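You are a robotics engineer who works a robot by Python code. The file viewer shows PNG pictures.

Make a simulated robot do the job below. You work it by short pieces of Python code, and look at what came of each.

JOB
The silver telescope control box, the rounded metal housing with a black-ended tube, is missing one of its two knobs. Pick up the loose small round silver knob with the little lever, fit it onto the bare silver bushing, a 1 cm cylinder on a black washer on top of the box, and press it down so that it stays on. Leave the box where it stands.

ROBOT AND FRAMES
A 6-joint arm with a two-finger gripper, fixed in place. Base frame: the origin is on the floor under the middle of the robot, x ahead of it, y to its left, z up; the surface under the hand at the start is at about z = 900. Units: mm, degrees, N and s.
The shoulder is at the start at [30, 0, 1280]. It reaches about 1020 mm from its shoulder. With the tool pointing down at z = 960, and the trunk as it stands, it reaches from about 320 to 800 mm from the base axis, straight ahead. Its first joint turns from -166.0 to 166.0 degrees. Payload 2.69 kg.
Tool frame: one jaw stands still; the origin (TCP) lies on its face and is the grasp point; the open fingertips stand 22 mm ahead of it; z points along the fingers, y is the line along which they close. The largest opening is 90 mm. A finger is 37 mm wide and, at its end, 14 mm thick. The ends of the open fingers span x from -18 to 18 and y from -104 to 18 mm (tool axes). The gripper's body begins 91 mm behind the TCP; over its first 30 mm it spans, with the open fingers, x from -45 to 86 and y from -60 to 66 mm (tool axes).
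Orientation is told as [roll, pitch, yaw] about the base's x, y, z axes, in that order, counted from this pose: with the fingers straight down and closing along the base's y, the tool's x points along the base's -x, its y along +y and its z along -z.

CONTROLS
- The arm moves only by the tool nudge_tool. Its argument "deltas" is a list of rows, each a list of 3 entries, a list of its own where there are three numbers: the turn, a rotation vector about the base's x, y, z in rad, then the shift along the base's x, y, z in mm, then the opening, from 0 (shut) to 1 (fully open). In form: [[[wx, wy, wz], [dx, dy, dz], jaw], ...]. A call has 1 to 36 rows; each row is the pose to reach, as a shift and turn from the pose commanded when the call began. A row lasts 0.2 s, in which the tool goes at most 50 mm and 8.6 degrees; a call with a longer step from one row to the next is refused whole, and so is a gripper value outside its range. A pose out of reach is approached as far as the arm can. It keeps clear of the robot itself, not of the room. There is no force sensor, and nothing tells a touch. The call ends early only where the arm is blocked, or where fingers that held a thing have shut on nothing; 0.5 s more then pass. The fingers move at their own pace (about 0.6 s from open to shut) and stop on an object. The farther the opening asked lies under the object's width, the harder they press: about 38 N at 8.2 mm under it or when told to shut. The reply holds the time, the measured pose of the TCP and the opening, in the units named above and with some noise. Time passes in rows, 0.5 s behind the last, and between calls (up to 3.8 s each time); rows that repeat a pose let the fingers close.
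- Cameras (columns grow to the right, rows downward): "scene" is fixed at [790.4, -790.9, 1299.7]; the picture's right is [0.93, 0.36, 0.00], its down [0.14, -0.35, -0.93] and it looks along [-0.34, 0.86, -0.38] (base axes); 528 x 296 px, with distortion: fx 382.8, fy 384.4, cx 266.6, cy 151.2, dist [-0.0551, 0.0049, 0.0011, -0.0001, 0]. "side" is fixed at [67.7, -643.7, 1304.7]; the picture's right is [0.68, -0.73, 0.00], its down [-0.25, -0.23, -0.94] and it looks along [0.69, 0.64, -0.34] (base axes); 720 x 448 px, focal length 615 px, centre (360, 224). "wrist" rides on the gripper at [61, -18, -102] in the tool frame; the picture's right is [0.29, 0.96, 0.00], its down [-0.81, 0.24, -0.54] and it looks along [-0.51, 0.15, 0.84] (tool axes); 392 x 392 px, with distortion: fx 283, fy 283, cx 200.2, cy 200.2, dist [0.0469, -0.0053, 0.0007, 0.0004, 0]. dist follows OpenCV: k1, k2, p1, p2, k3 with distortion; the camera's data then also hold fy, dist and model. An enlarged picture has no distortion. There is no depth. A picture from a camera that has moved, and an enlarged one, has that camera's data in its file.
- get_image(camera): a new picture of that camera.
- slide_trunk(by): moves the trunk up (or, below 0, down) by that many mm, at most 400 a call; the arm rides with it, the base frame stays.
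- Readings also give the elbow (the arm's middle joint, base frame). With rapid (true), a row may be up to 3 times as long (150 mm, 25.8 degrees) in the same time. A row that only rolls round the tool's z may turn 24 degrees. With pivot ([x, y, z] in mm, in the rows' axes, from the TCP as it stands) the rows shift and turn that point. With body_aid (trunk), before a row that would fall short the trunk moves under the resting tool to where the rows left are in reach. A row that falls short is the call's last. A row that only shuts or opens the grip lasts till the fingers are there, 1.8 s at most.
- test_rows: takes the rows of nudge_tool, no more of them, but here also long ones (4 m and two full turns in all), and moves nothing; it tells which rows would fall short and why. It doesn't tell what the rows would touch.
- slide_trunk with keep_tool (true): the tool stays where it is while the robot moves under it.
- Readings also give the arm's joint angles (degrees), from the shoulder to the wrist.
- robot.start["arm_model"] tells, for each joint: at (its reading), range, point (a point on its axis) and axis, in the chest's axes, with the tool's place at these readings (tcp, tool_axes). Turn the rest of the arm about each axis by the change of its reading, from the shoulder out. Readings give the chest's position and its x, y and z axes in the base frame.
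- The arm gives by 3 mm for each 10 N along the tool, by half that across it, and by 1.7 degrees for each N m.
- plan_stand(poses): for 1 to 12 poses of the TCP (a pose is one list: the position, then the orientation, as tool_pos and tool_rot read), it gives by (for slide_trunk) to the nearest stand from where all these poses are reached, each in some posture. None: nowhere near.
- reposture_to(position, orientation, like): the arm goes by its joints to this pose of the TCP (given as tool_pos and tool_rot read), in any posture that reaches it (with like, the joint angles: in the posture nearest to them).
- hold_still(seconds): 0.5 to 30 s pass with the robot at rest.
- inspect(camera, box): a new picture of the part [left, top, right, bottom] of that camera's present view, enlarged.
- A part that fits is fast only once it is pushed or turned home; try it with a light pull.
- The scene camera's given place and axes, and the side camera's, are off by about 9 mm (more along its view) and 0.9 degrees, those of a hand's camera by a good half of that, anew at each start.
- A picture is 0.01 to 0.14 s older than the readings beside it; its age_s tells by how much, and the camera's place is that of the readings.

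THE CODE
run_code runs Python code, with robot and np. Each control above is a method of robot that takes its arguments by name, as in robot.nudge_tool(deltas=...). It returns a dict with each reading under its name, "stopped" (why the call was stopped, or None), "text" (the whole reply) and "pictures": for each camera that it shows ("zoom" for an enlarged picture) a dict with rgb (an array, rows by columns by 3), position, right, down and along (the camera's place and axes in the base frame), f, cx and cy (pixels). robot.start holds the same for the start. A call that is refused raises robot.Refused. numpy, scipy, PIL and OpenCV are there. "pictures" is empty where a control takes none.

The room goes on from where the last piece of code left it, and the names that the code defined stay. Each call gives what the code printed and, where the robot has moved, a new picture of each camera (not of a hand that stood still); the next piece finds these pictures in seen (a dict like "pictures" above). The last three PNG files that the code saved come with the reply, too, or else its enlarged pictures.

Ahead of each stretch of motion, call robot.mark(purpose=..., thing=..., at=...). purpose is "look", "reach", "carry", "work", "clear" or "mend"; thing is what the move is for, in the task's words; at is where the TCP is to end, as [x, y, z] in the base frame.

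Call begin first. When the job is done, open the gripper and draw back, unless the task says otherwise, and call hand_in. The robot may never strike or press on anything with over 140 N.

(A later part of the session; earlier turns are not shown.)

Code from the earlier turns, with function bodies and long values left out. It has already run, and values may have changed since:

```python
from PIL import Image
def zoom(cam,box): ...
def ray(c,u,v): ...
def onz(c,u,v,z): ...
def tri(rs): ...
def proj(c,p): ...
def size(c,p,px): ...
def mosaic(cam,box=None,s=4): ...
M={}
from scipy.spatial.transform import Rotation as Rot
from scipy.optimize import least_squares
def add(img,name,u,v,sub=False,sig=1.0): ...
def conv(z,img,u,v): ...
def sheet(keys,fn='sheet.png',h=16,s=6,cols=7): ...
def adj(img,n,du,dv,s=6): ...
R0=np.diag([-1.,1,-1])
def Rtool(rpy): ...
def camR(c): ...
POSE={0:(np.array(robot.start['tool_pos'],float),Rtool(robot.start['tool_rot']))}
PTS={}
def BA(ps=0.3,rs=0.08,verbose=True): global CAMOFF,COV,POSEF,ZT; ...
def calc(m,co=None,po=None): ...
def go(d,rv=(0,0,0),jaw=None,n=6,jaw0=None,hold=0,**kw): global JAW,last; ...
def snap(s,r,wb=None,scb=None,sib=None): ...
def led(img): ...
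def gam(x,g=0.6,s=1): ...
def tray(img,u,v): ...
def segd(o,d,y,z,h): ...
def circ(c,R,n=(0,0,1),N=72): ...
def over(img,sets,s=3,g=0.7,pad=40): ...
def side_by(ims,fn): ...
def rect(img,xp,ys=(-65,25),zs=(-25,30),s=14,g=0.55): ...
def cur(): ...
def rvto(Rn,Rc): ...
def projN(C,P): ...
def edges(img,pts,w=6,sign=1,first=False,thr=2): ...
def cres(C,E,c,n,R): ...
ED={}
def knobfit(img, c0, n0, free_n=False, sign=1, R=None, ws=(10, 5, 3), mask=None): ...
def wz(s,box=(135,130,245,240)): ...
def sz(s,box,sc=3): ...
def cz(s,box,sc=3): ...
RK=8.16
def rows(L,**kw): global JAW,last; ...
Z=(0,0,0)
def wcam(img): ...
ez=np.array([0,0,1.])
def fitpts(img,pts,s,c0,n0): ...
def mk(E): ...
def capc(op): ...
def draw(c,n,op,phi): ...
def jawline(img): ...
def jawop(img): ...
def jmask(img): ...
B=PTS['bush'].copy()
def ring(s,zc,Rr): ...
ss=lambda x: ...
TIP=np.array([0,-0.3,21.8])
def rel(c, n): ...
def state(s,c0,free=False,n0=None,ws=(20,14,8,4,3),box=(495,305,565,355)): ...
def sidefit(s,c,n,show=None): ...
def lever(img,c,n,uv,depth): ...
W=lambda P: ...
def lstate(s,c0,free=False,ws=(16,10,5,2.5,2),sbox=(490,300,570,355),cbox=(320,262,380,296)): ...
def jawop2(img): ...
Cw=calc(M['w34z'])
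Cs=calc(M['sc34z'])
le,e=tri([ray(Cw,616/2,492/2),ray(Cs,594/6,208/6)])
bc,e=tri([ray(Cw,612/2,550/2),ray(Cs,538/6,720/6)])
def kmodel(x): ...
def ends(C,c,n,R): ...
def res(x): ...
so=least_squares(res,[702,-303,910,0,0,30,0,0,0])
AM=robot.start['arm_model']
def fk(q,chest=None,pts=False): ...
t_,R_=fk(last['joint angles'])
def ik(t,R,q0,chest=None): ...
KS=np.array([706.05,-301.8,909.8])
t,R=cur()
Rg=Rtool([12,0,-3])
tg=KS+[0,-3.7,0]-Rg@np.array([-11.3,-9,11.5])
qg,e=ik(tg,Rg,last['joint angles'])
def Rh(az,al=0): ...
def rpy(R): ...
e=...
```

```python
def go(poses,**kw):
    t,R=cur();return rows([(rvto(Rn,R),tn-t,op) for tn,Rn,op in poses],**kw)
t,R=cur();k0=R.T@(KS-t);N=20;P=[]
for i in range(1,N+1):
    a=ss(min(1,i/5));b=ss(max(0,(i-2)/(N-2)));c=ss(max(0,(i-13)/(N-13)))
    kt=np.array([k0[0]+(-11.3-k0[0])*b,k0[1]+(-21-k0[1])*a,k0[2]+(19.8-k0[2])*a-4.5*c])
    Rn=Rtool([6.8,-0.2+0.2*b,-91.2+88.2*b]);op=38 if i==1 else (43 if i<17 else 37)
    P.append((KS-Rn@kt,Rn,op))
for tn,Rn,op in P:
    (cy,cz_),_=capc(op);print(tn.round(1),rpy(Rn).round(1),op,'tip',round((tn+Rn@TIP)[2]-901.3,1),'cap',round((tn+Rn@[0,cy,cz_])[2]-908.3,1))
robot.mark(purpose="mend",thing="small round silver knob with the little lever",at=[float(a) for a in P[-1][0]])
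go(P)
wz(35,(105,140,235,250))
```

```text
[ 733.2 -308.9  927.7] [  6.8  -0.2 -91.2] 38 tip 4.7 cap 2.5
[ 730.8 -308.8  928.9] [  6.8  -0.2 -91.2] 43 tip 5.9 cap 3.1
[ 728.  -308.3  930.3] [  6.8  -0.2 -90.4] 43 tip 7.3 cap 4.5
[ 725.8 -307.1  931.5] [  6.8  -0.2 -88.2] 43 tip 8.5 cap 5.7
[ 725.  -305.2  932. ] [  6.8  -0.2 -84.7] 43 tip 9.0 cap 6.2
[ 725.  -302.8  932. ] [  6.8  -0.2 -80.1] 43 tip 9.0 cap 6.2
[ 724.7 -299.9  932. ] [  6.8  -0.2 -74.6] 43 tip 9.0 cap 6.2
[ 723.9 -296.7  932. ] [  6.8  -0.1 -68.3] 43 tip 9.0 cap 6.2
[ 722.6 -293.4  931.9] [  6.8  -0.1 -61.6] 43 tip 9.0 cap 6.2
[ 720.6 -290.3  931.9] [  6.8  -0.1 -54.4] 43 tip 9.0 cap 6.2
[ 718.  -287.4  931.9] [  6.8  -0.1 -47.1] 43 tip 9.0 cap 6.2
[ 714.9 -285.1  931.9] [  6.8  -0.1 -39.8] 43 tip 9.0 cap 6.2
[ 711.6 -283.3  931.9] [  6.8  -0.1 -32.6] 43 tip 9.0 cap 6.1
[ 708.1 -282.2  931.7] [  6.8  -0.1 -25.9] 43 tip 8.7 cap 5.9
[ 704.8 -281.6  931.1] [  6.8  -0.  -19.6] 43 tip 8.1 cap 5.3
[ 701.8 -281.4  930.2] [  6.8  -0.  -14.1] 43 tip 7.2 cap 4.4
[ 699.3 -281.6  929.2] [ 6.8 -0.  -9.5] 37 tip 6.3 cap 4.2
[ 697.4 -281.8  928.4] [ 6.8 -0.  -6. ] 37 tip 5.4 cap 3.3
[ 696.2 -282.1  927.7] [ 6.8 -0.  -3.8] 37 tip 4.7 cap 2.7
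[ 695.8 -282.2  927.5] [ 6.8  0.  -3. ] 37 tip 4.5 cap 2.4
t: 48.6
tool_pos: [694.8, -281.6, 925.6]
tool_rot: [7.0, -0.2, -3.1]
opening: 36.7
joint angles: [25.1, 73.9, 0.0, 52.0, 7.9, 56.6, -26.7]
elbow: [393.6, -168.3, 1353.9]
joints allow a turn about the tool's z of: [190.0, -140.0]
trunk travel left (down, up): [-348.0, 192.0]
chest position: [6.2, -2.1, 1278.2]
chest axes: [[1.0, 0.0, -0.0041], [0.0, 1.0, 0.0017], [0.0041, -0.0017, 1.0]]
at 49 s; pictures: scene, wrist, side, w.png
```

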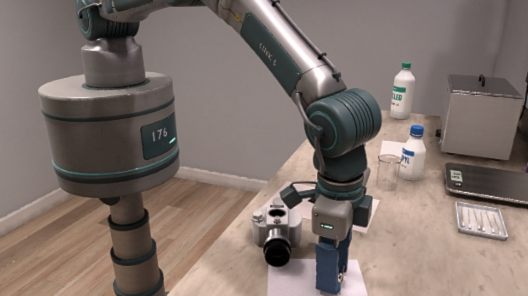

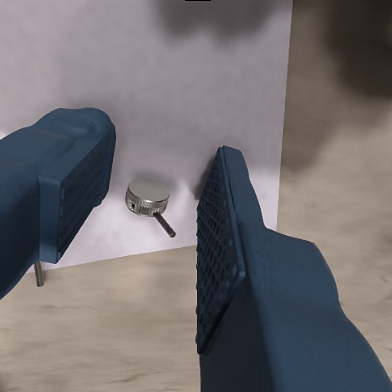

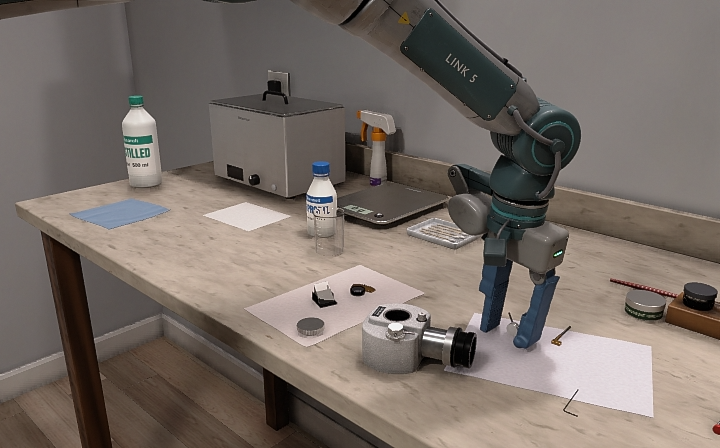

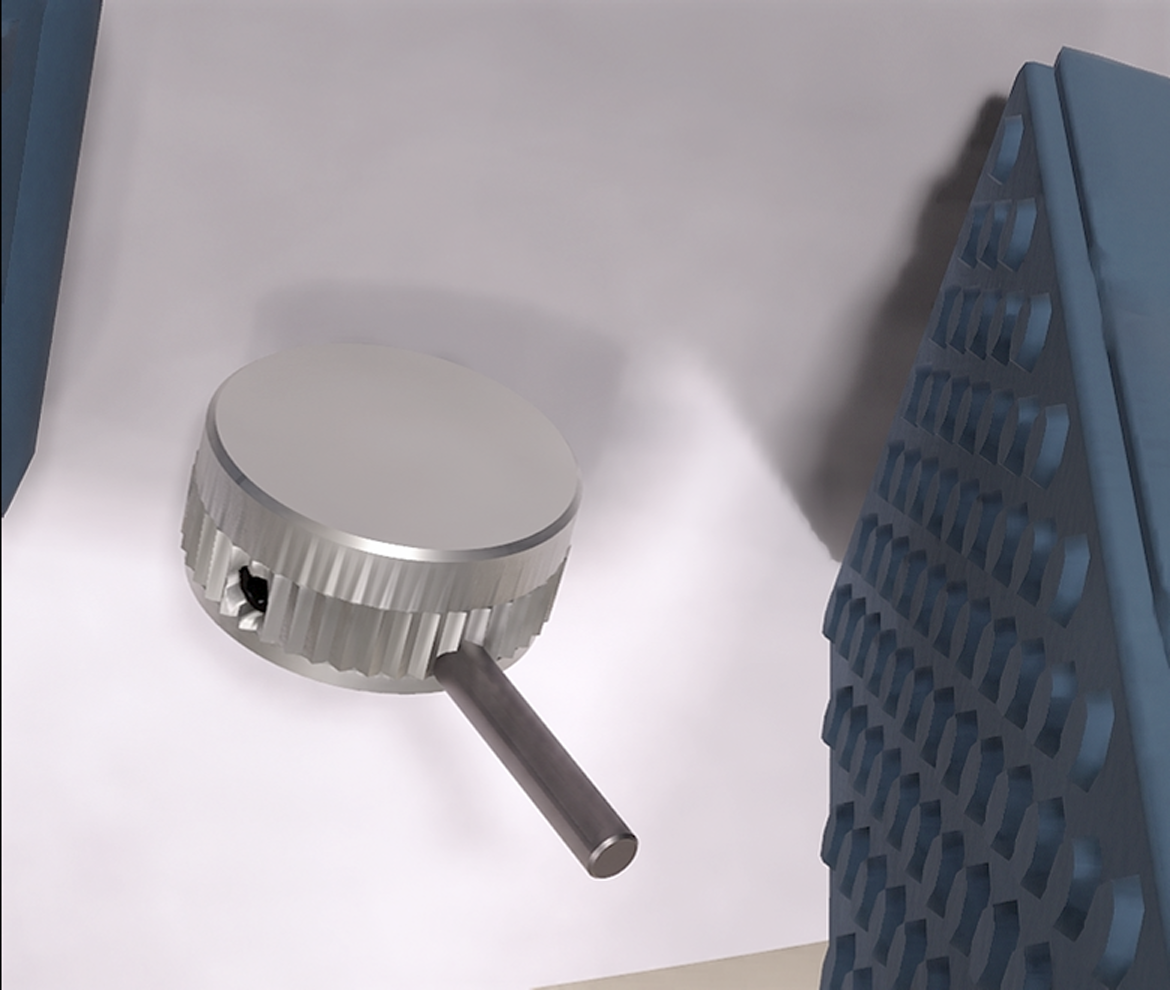

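```python
def kfit(img,c0,n0=(1,0,0),free=False,pts=None,s=1.5,ws=(4,3),R=None):
    R=R or RK;C=wcam(img);n0=np.array(n0,float)
    nn=lambda x:Rot.from_rotvec(np.radians([0,x[3],x[4]])).apply(n0) if free else n0
    x=np.r_[c0,0,0]
    if pts is not None:
        E=np.array(pts,float)/s
        so=least_squares(lambda x:np.r_[cres(C,E,x[:3],nn(x),R),x[3:]*1e-4],x);x=so.x;print('man',x,so.fun)
    return x[:3],nn(x)
pts=[(215,418),(232,378),(290,349),(370,344),(470,366),(545,415),(577,470),(560,518),(500,545),(430,549),(330,528),(250,480)]
c,n=kfit('w35z',[-7.5,-21,14],pts=pts)
c2,n2=kfit('w35z',[-7.5,-21,14],pts=pts,free=True)
sz(35,(470,295,550,355),2.5);cz(35,(308,250,362,296),3)
```

```text
man [ -6.97 -22.08  13.47   0.     0.  ] [-0.03 -0.07 -0.05  0.02  0.2  -0.07 -0.1  -0.01 -0.01  0.01  0.09  0.
  0.    0.  ]
man [ -7.57 -22.1   14.41   0.72  -0.19] [ 0.04  0.01 -0.03 -0.04  0.11 -0.08 -0.03  0.07  0.   -0.04  0.01 -0.02
  0.   -0.  ]
at 49 s; pictures: s.png, c.png
```

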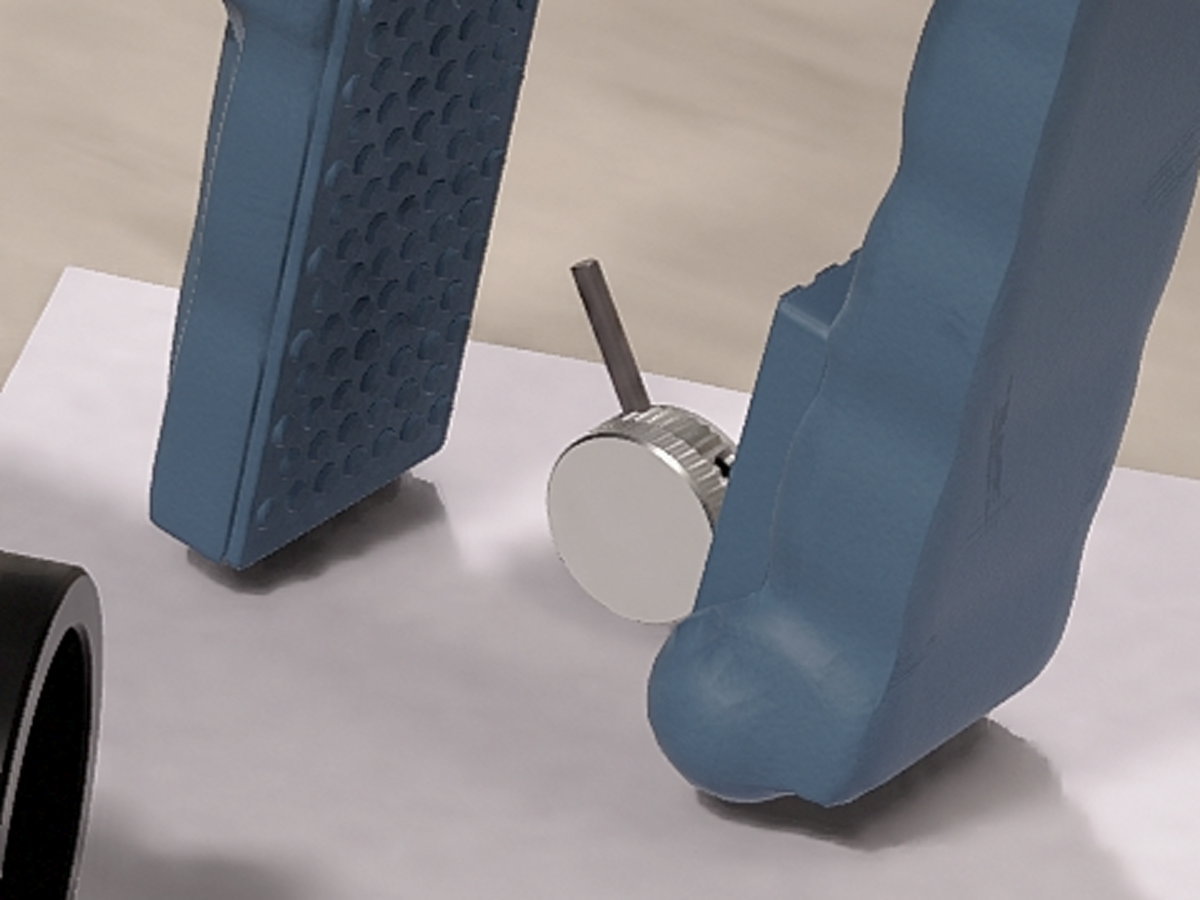

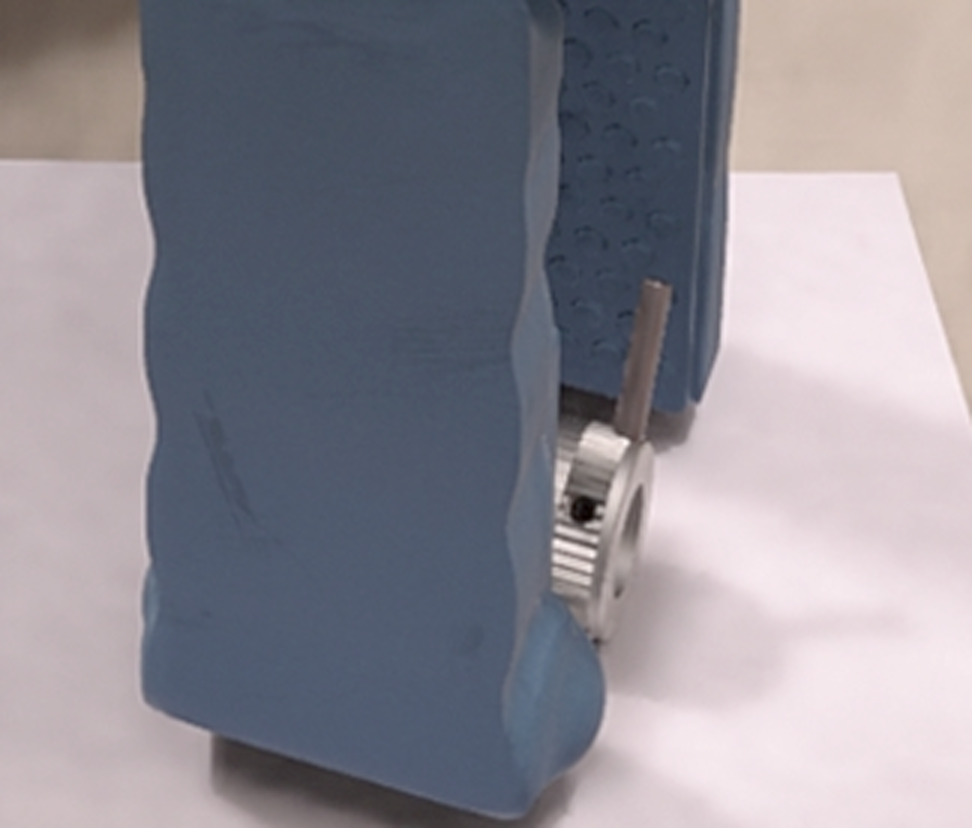

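```python
print({k:np.round(v,2) for k,v in PTS.items() if k.startswith('t_')})
Csi=calc(M['si35z']);Csc=calc(M['sc35z']);t,R=cur();Cw=wcam('w35z')
def res(x):
    tt=t+x[:3];ct=x[3:6];le=x[6:9];W=lambda p:tt+R@np.array(p)
    return np.r_[proj(Csi,W(PTS['t_tipn']))-np.array([238,568])/2.5,proj(Csi,W(PTS['t_tipf']))-np.array([443,450])/2.5,
      proj(Csi,W(ct))-np.array([632,530])/2.5,proj(Csi,W(le))-np.array([584,266])/2.5,
      proj(Csc,W(le))-np.array([657,284])/3,proj(Csc,W(PTS['t_tipf']))-np.array([686,411])/3,
      proj(Cw,ct)-proj(Cw,c2),proj(Cw,le)-np.array([613,856])/1.5,x[:3]*0.5]
so=least_squares(res,np.r_[0,0,0,c,-13,-9,-3]);print(so.x,so.fun.round(1))
print('knob top base',t+so.x[:3]+R@so.x[3:6],'tip h',(t+so.x[:3]+R@TIP)[2]-901.3)
```

```text
{'t_led': array([   6.96,  -60.9 , -114.5 ]), 't_s1': array([  15.38,  -60.35, -128.96]), 't_s2': array([ -14.7 ,  -60.47, -128.97]), 't_s3': array([ 15.41, -60.44, -99.96]), 't_s4': array([-14.72, -60.32, -99.9 ]), 't_tipf': array([-15.45,   0.52,  21.83]), 't_tipn': array([14.98,  0.37, 21.62]), 't_topf': array([-15.11,   0.52, -44.81]), 't_topn': array([ 15.22,   0.54, -45.19])}
[  0.62  -0.23   0.63  -7.73 -22.12  14.64 -14.45  -9.3   -2.31] [ 0.1  0.3  0.5 -1.6 -1.   0.3 -0.   0.1 -0.2  0.1 -0.3  1.1 -0.3  0.2
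  0.   0.1  0.3 -0.1  0.3]
knob top base [ 702.11 -302.39  909.03] tip h 3.2603045955431753
at 49 s; pictures: none, as the robot has not moved
```

```python
t,R=cur();tip=t+R@TIP;yh=np.array([np.sin(np.radians(3.1)),np.cos(np.radians(3.1)),0])
ds=[1.5,4,6,7.5,9,10.5,12,13.3,14.5,15.4,15.8];ops=[37,37,33,33,33,29,29,29,25,25,25];P=[]
for d,op in zip(ds,ops):
    s=d/ds[-1];Rn=Rtool([7+1.5*s,-0.2,-3.1]);P.append((tip-d*yh-0.8*s*ez-Rn@TIP,Rn,op))
robot.mark(purpose="reach",thing="small round silver knob with the little lever",at=[float(a) for a in P[-1][0]])
go(P)
wz(36,(125,130,255,260));sz(36,(480,295,560,355),2.5)
```

```text
t: 51.1
tool_pos: [694.4, -296.3, 926.9]
tool_rot: [8.4, 0.1, -3.0]
opening: 24.8
joint angles: [26.6, 75.8, 0.0, 48.1, 8.9, 59.6, -28.4]
elbow: [390.9, -179.5, 1340.8]
joints allow a turn about the tool's z of: [200.0, -140.0]
trunk travel left (down, up): [-348.0, 192.0]
chest position: [6.2, -2.3, 1278.2]
chest axes: [[1.0, 0.0, -0.0041], [0.0, 1.0, 0.0018], [0.0041, -0.0018, 1.0]]
at 51 s; pictures: scene, wrist, side, w.png, s.png
```

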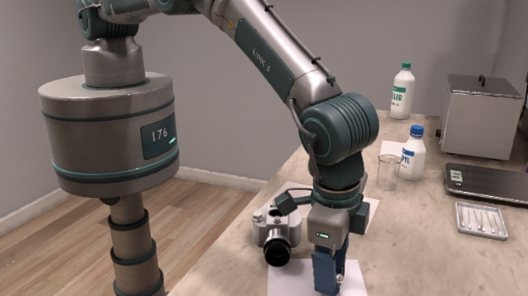

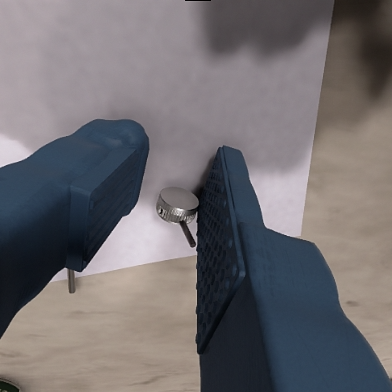

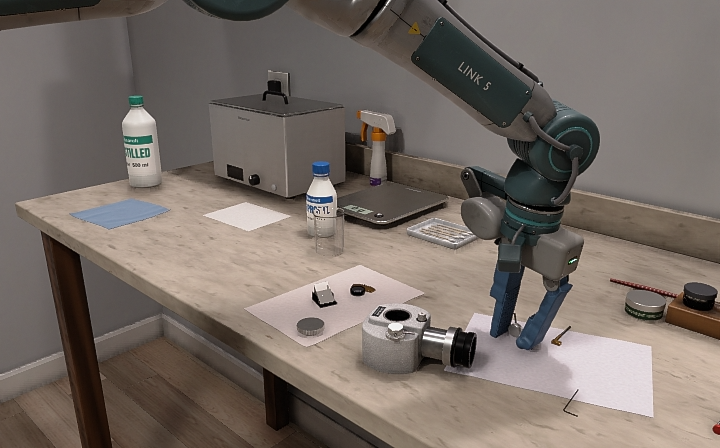

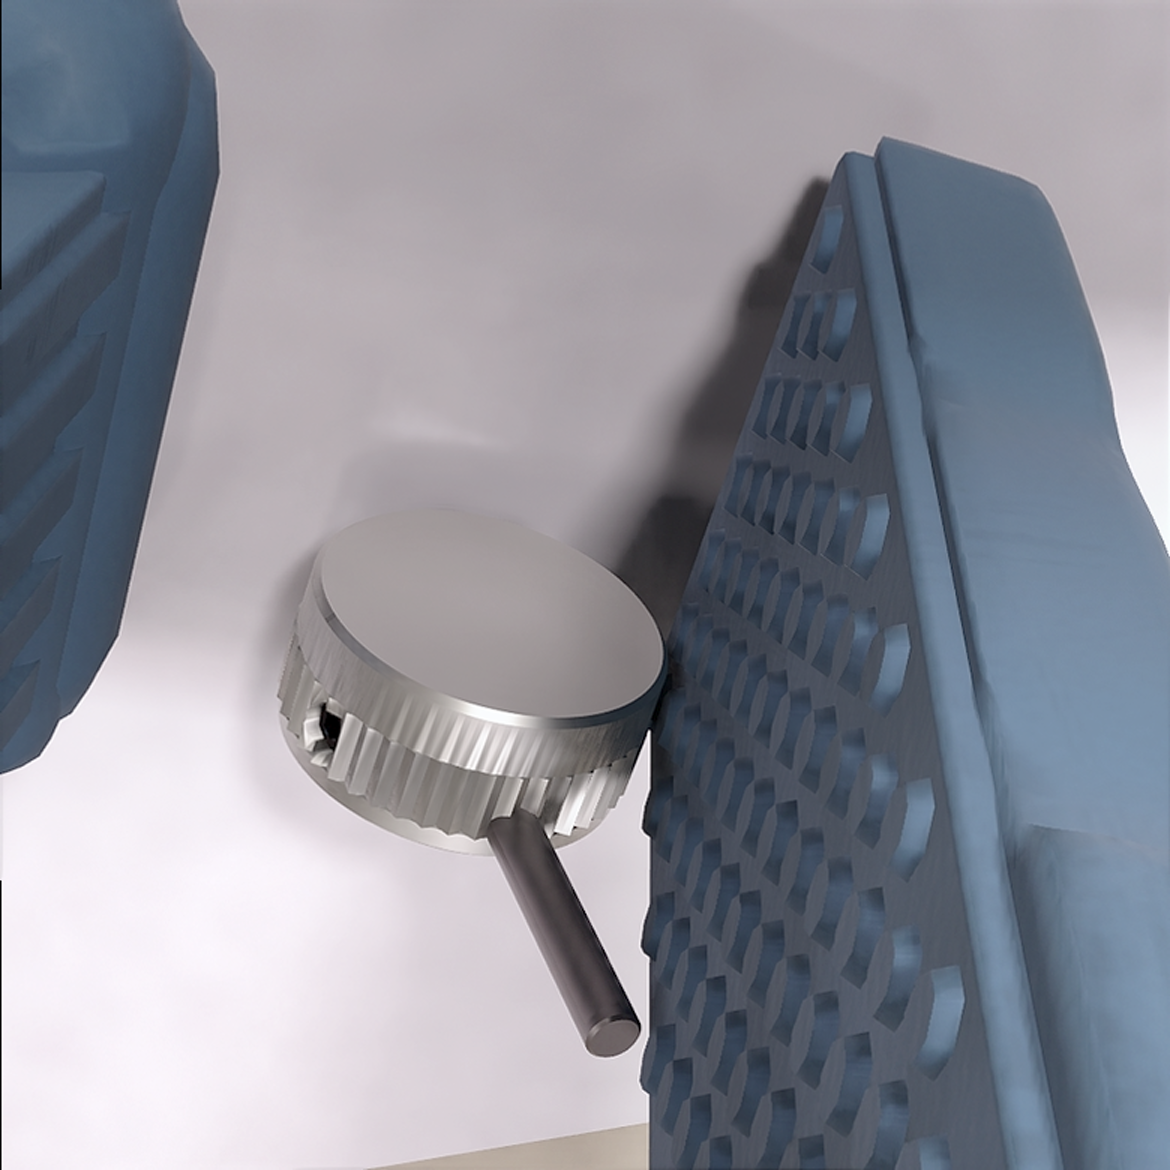

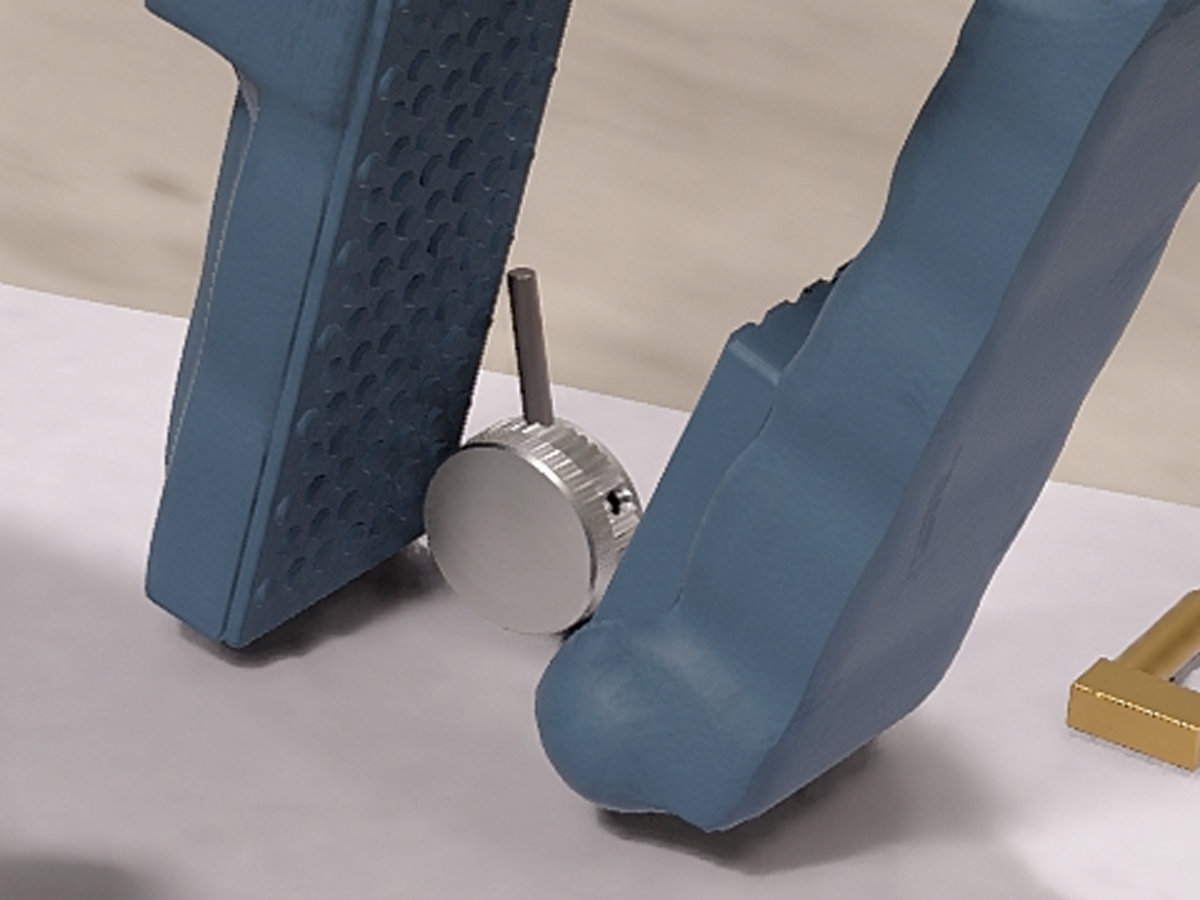

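```python
pts=[(321,572),(340,535),(400,511),(470,511),(560,541),(630,591),(664,648),(650,690),(600,713),(540,717),(450,697),(370,650),(333,608)]
c2,n2=kfit('w36z',[-7.5,-10,14],pts=pts,free=True);print(n2)
def joint(stop,c2,tipn,sc,sl,wl,s=2.5):
    Csi=calc(M['si%dz'%stop]);t,R=POSE[stop];Cw=wcam('w%dz'%stop)
    def res(x):
        tt=t+x[:3];ct=x[3:6];le=x[6:9];W=lambda p:tt+R@np.array(p)
        return np.r_[proj(Csi,W(PTS['t_tipn']))-np.array(tipn)/s,proj(Csi,W(ct))-np.array(sc)/s,proj(Csi,W(le))-np.array(sl)/s,
          proj(Cw,ct)-proj(Cw,c2),proj(Cw,le)-np.array(wl)/1.5,x[:3]*0.5]
    so=least_squares(res,np.r_[0,0,0,c2,-13,-9,-3]);print(so.x,so.fun.round(1))
    print('knob top base',t+so.x[:3]+R@so.x[3:6],'tip h',(t+so.x[:3]+R@TIP)[2]-901.3);return so.x
x=joint(36,c2,(232,646),(508,539),(522,273),(613,1037))
```

```text
man [-8.37 -9.14 14.97 -0.12  1.54] [ 0.06 -0.05 -0.07  0.12 -0.01 -0.1   0.06  0.05 -0.07 -0.02  0.05 -0.03
 -0.01 -0.    0.  ]
[1.   0.03 0.  ]
[ -0.93  -1.58  -1.08  -8.47  -9.14  15.1  -15.16  -1.26  -4.63] [ 1.4 -0.2 -0.9  0.1 -0.5  0.1 -0.3  0.1 -0.1  0.1 -0.5 -0.8 -0.5]
knob top base [ 701.54 -305.15  909.53] tip h 2.9146770086294964
at 51 s; pictures: none, as the robot has not moved
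```

```python
t,R=cur();tip=t+R@TIP;P=[]
for s,op in zip([.2,.5,.8,1,1],[20,20,20,20,20]):
    Rn=Rot.from_rotvec(np.radians(3.1*s)*(-R[:,0])).as_matrix()@R;P.append((tip+s*np.array([0.8,0,-2.6])-Rn@TIP,Rn,op))
go(P)
wz(37,(125,130,255,260));sz(37,(480,295,560,355),2.5)
```

```text
t: 52.2
tool_pos: [694.6, -300.3, 922.8]
tool_rot: [11.6, 0.0, -2.9]
opening: 19.5
joint angles: [27.7, 77.9, 0.0, 44.3, 11.8, 63.0, -30.6]
elbow: [387.1, -184.8, 1325.7]
joints allow a turn about the tool's z of: [200.0, -140.0]
trunk travel left (down, up): [-348.0, 192.0]
chest position: [6.1, -2.5, 1278.2]
chest axes: [[1.0, 0.0001, -0.004], [0.0, 1.0, 0.0019], [0.004, -0.0019, 1.0]]
at 52 s; pictures: scene, wrist, side, w.png, s.png
```

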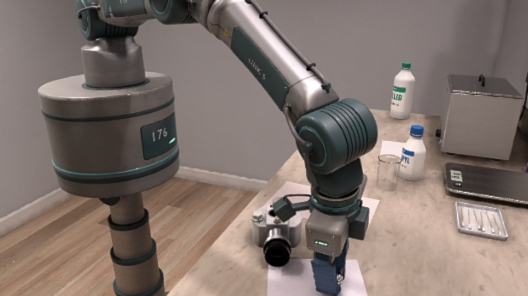

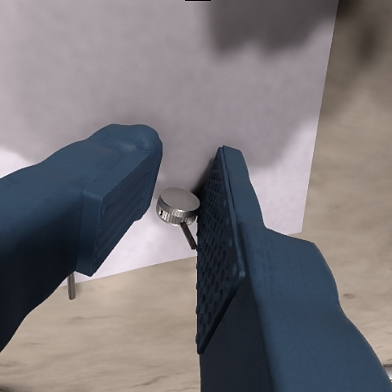

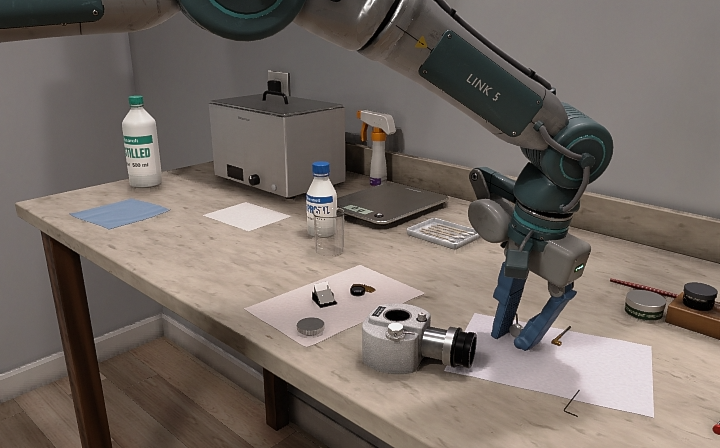

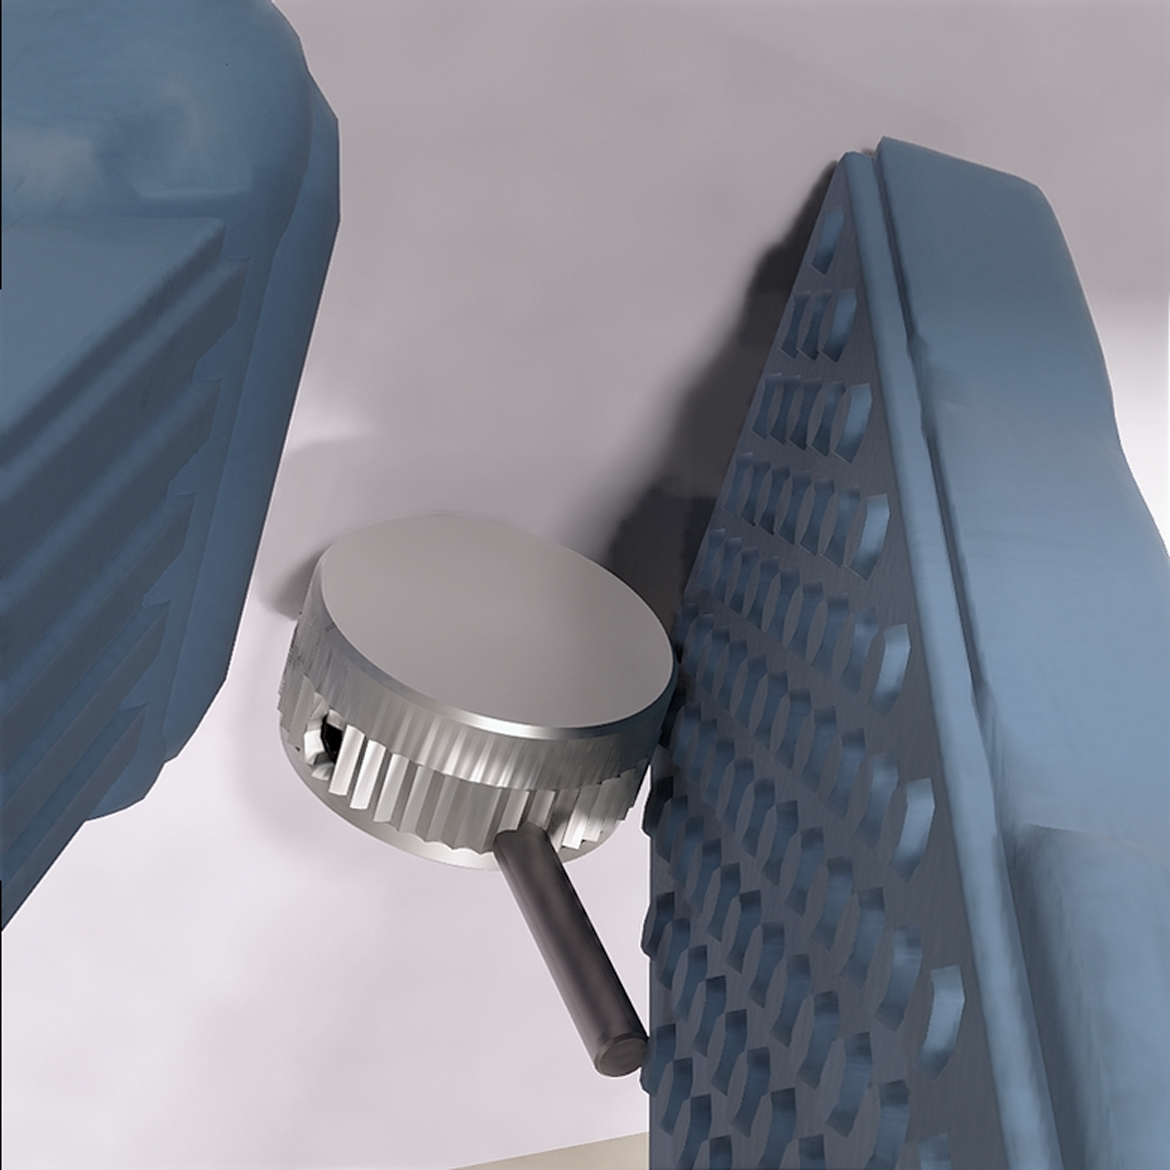

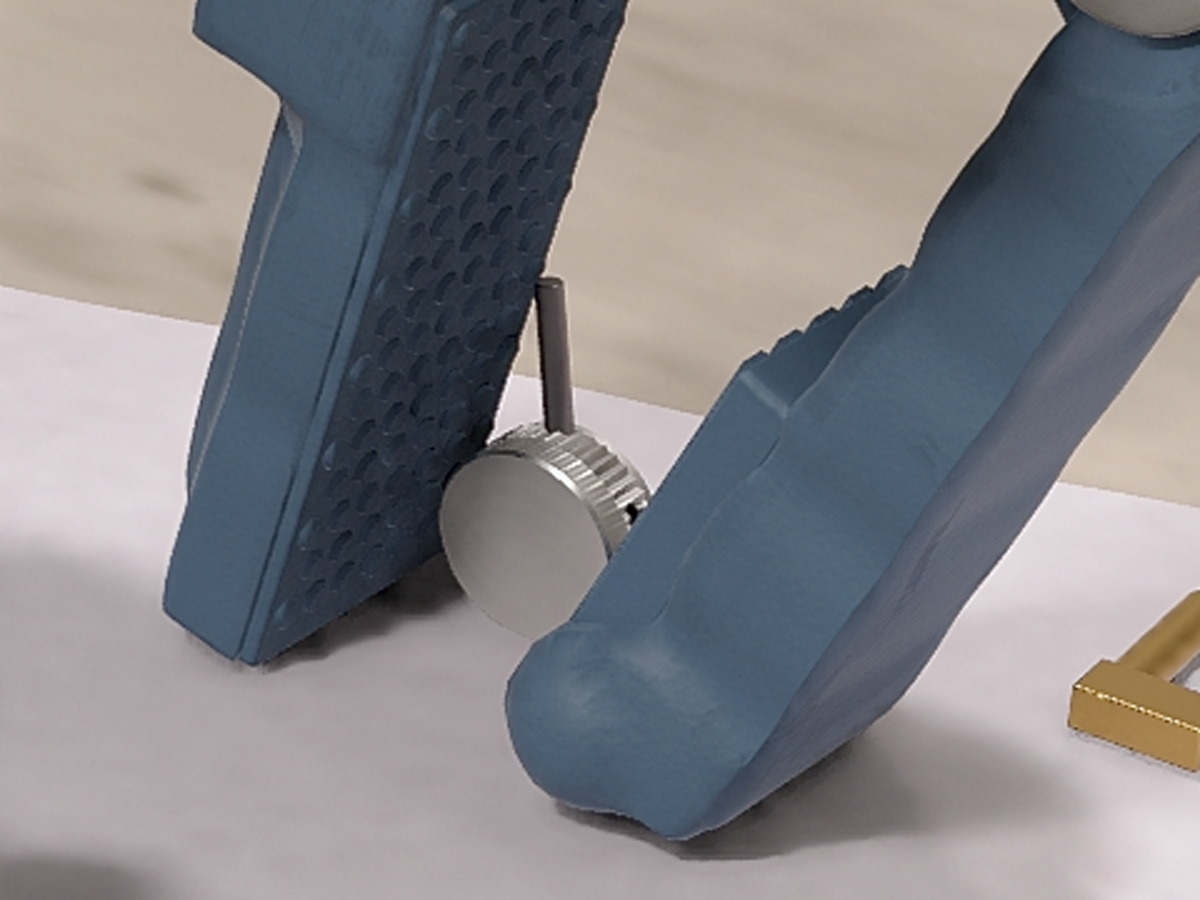

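```python
def autofit(img,c0,n0,free=True,ws=(5,3),show=True,mask=None):
    C=wcam(img);n0=np.array(n0,float);x=np.r_[c0,0,0]
    nn=lambda x:Rot.from_rotvec(np.radians([0,x[3],x[4]])).apply(n0) if free else n0
    for w in ws:
        E=edges(img,projN(C,circ(x[:3],RK,nn(x),N=180)),w,0,first=True,thr=1.5)
        if mask:E=E[mask(E)]
        so=least_squares(lambda x:np.r_[cres(C,E,x[:3],nn(x),RK),x[3:]*1e-4],x,loss='cauchy',f_scale=.04);x=so.x
    print(img,'auto',x,nn(x),len(E),'mad',np.median(np.abs(so.fun)));ED[img]=E
    return x[:3],nn(x)
pts=[(322,575),(345,537),(400,517),(470,517),(560,545),(636,596),(673,660),(658,700),(605,724),(540,726),(450,705),(370,657),(333,612)]
c2,n2=kfit('w37z',[-7.5,-10,14],pts=pts,free=True)
c3,n3=autofit('w37z',c2,n2,ws=(3,2))
x=joint(37,c3,(250,665),(526,548),(550,284),(622,1055))
```

```text
man [-7.05 -9.1  12.32 -0.57  1.51] [ 0.05 -0.01 -0.05  0.07 -0.01 -0.05  0.04  0.03 -0.04 -0.05  0.07 -0.01
 -0.05 -0.    0.  ]
w37z auto [-6.91 -9.21 12.07 -0.02 -1.03] [1.   0.01 0.01] 164 mad 0.0074779971821561375
[ -0.16   0.13   0.96  -7.33  -9.15  12.73 -14.02  -1.16  -6.92] [ 1.   0.  -0.8  0.  -0.1  0.  -0.3  0.1 -0.   0.  -0.1  0.1  0.5]
knob top base [ 701.44 -306.94  909.44] tip h 1.0405307439006037
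at 52 s; pictures: none, as the robot has not moved
```

```python
t,R=cur();tip=t+R@TIP;P=[]
for s,op in zip([.3,.7,1,1],[20,20,16.9,16.9]):
    Rn=Rot.from_rotvec(np.radians(2.2*s)*(-R[:,0])).as_matrix()@R;P.append((tip+s*np.array([0,0,-0.9])-Rn@TIP,Rn,op))
go(P)
wz(38,(125,130,255,260));sz(38,(480,295,560,355),2.5)
c3,n3=autofit('w38z',c3,n3,ws=(8,4,2))
```

```text
t: 53.1
tool_pos: [694.7, -299.8, 922.7]
tool_rot: [13.8, 0.2, -2.9]
opening: 16.7
joint angles: [28.3, 79.6, 0.0, 41.0, 13.5, 66.0, -31.7]
elbow: [389.5, -191.9, 1314.3]
joints allow a turn about the tool's z of: [200.0, -140.0]
trunk travel left (down, up): [-348.0, 192.0]
chest position: [5.9, -2.4, 1278.3]
chest axes: [[1.0, 0.0, -0.0038], [0.0, 1.0, 0.0018], [0.0038, -0.0018, 1.0]]
w38z auto [-6.8  -9.18 11.53 -0.19  0.04] [1.   0.01 0.01] 173 mad 0.008822784274503448
at 53 s; pictures: scene, wrist, side, w.png, s.png
```

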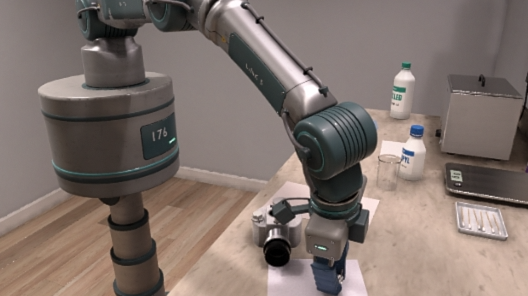

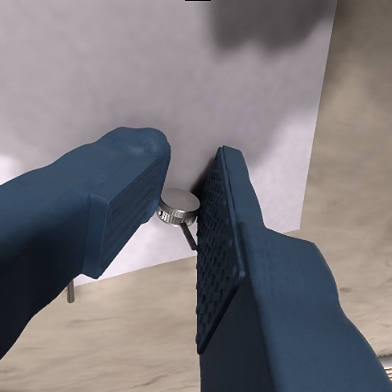

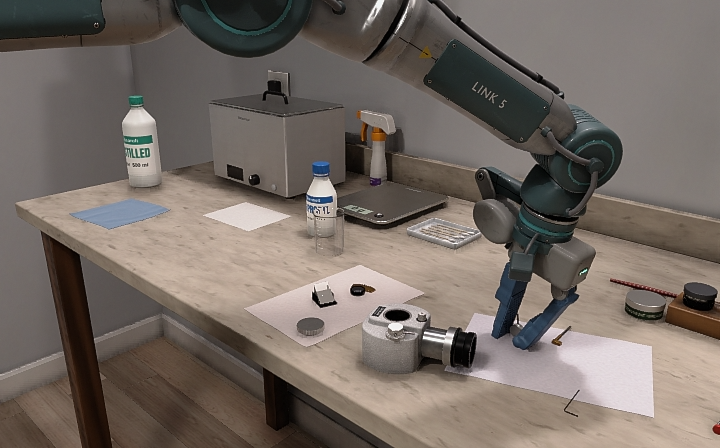

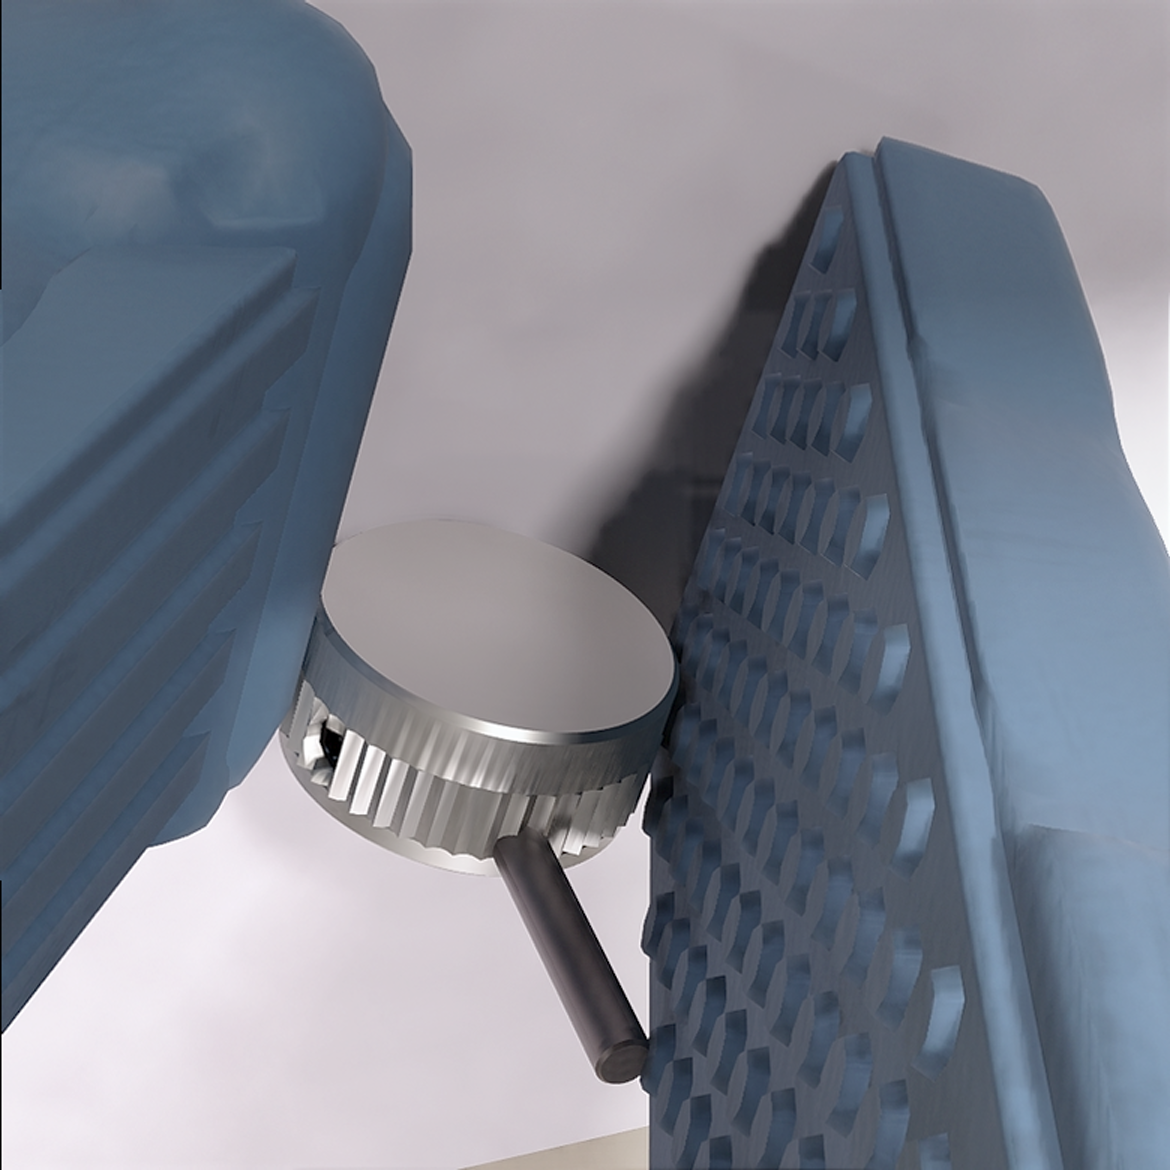

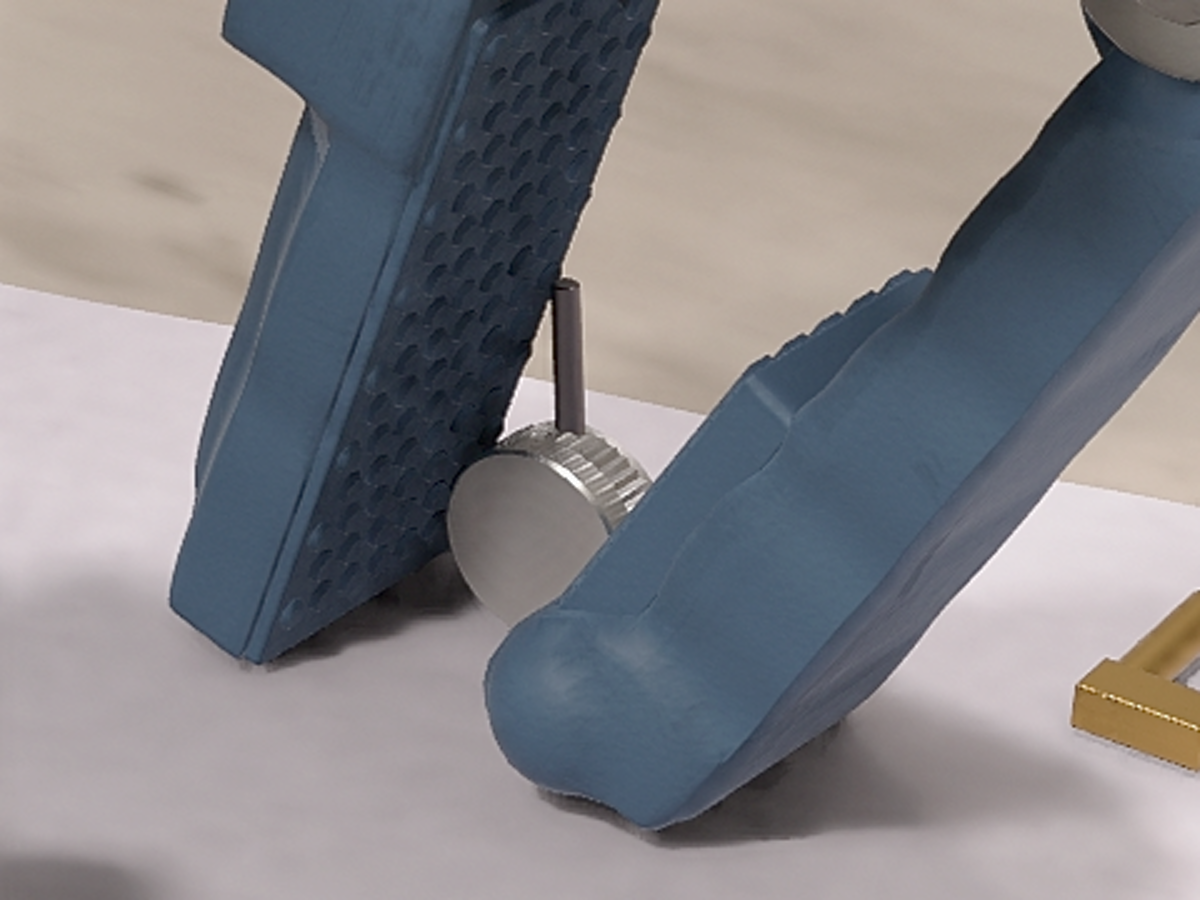

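```python
rows([(Z,Z,13.8),(Z,Z,13.8)])
wz(39,(125,130,255,260))
c3,n3=autofit('w39z',c3,n3,ws=(8,4,2))
```

```text
t: 53.7
tool_pos: [694.2, -300.0, 922.7]
tool_rot: [14.0, 0.1, -2.8]
opening: 15.8
joint angles: [28.4, 79.5, 0.0, 41.2, 13.8, 65.8, -32.0]
elbow: [386.7, -191.3, 1311.1]
joints allow a turn about the tool's z of: [200.0, -140.0]
trunk travel left (down, up): [-348.0, 192.0]
chest position: [5.8, -2.4, 1278.2]
chest axes: [[1.0, 0.0, -0.0038], [0.0, 1.0, 0.0018], [0.0038, -0.0018, 1.0]]
w39z auto [-6.78 -8.85 11.4  -0.02  0.21] [1.   0.01 0.01] 159 mad 0.009626185963753642
at 54 s; pictures: scene, wrist, side, w.png
```

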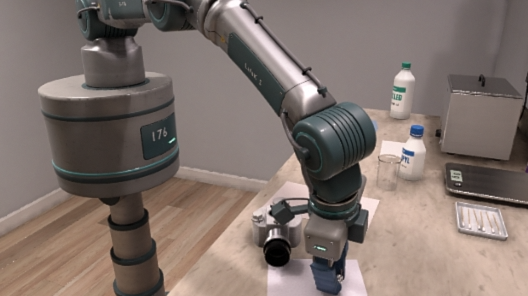

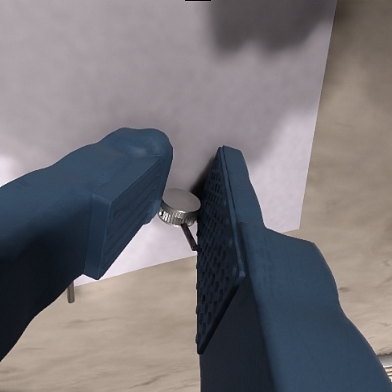

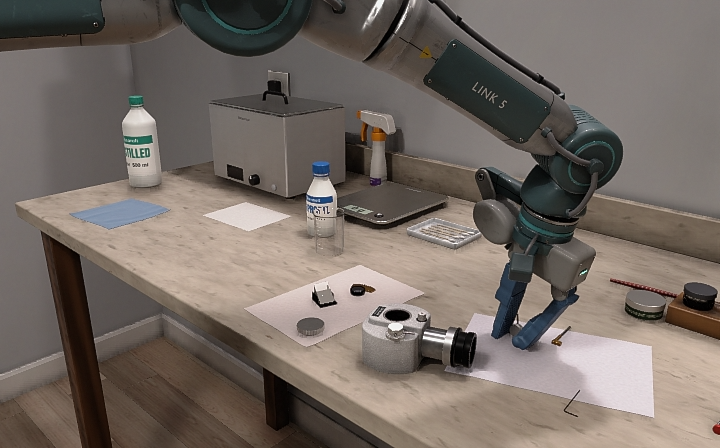

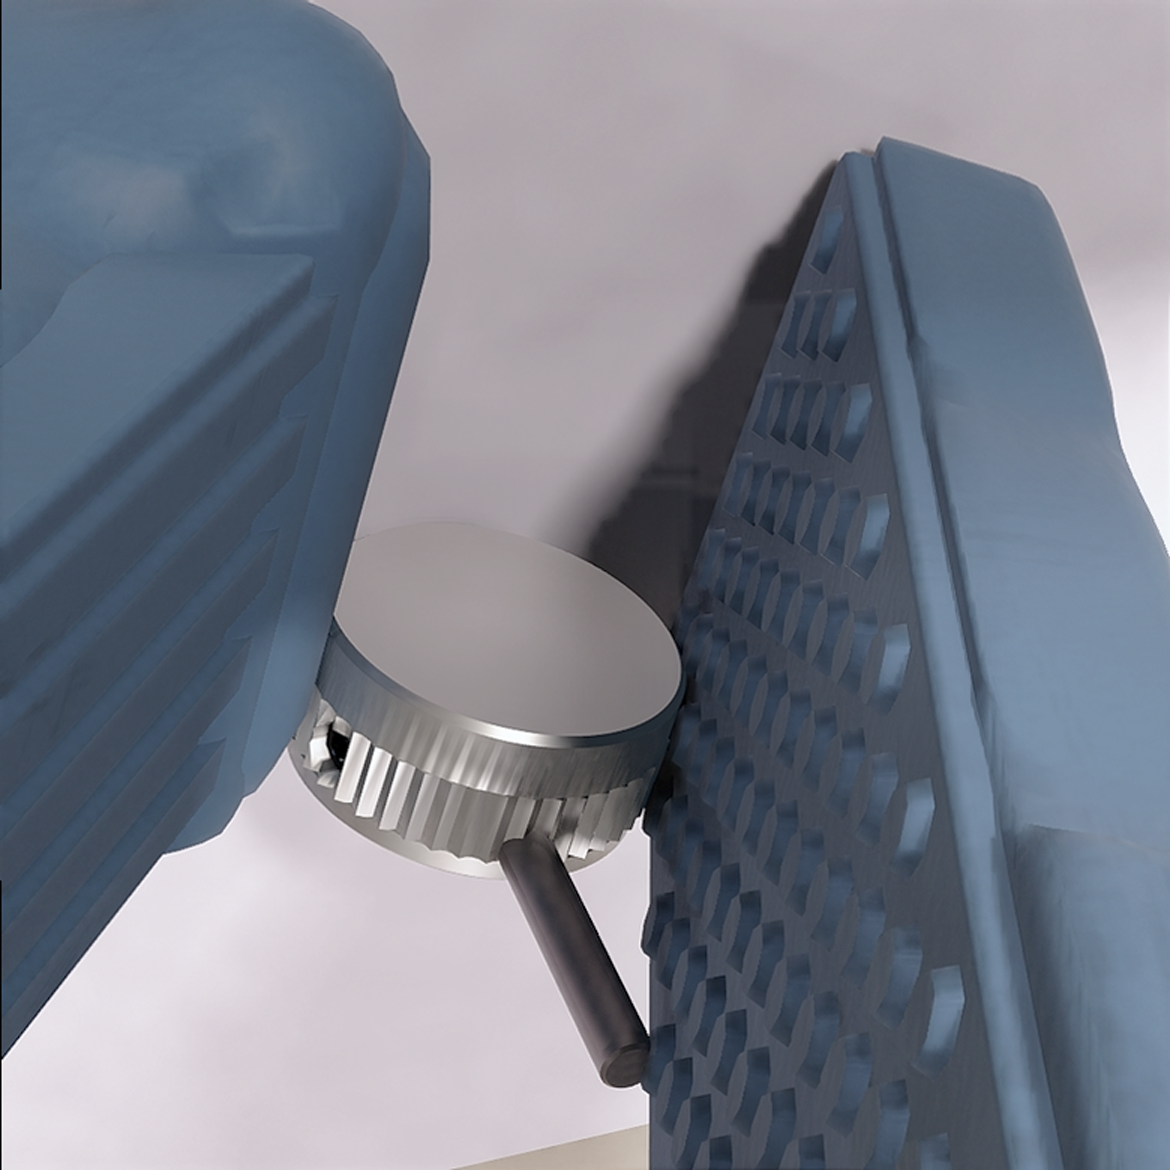

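```python
t,R=cur()
robot.mark(purpose="carry",thing="small round silver knob with the little lever",at=[571.0,-257.5,985.0])
rows([(Z,Z,10.6),(Z,Z,10.6),(Z,0.4*ez,10.6),(Z,1.0*ez,10.6),(Z,1.7*ez,10.6),(Z,2.2*ez,10.6)])
wz(40,(125,130,255,260));sz(40,(480,295,560,355),2.5)
c3,n3=autofit('w40z',c3,n3,ws=(8,4,2))
```

```text
t: 55.8
tool_pos: [695.3, -299.1, 923.1]
tool_rot: [14.0, 0.2, -2.8]
opening: 15.8
joint angles: [28.4, 79.3, 0.0, 41.4, 13.8, 65.9, -31.9]
elbow: [386.8, -192.9, 1315.2]
joints allow a turn about the tool's z of: [200.0, -140.0]
trunk travel left (down, up): [-348.0, 192.0]
chest position: [6.2, -2.4, 1278.2]
chest axes: [[1.0, 0.0, -0.004], [0.0, 1.0, 0.0019], [0.004, -0.0019, 1.0]]
w40z auto [-6.8  -8.63 11.44 -0.    0.13] [1.   0.01 0.01] 156 mad 0.0067532233374807404
at 56 s; pictures: scene, wrist, side, w.png, s.png
```

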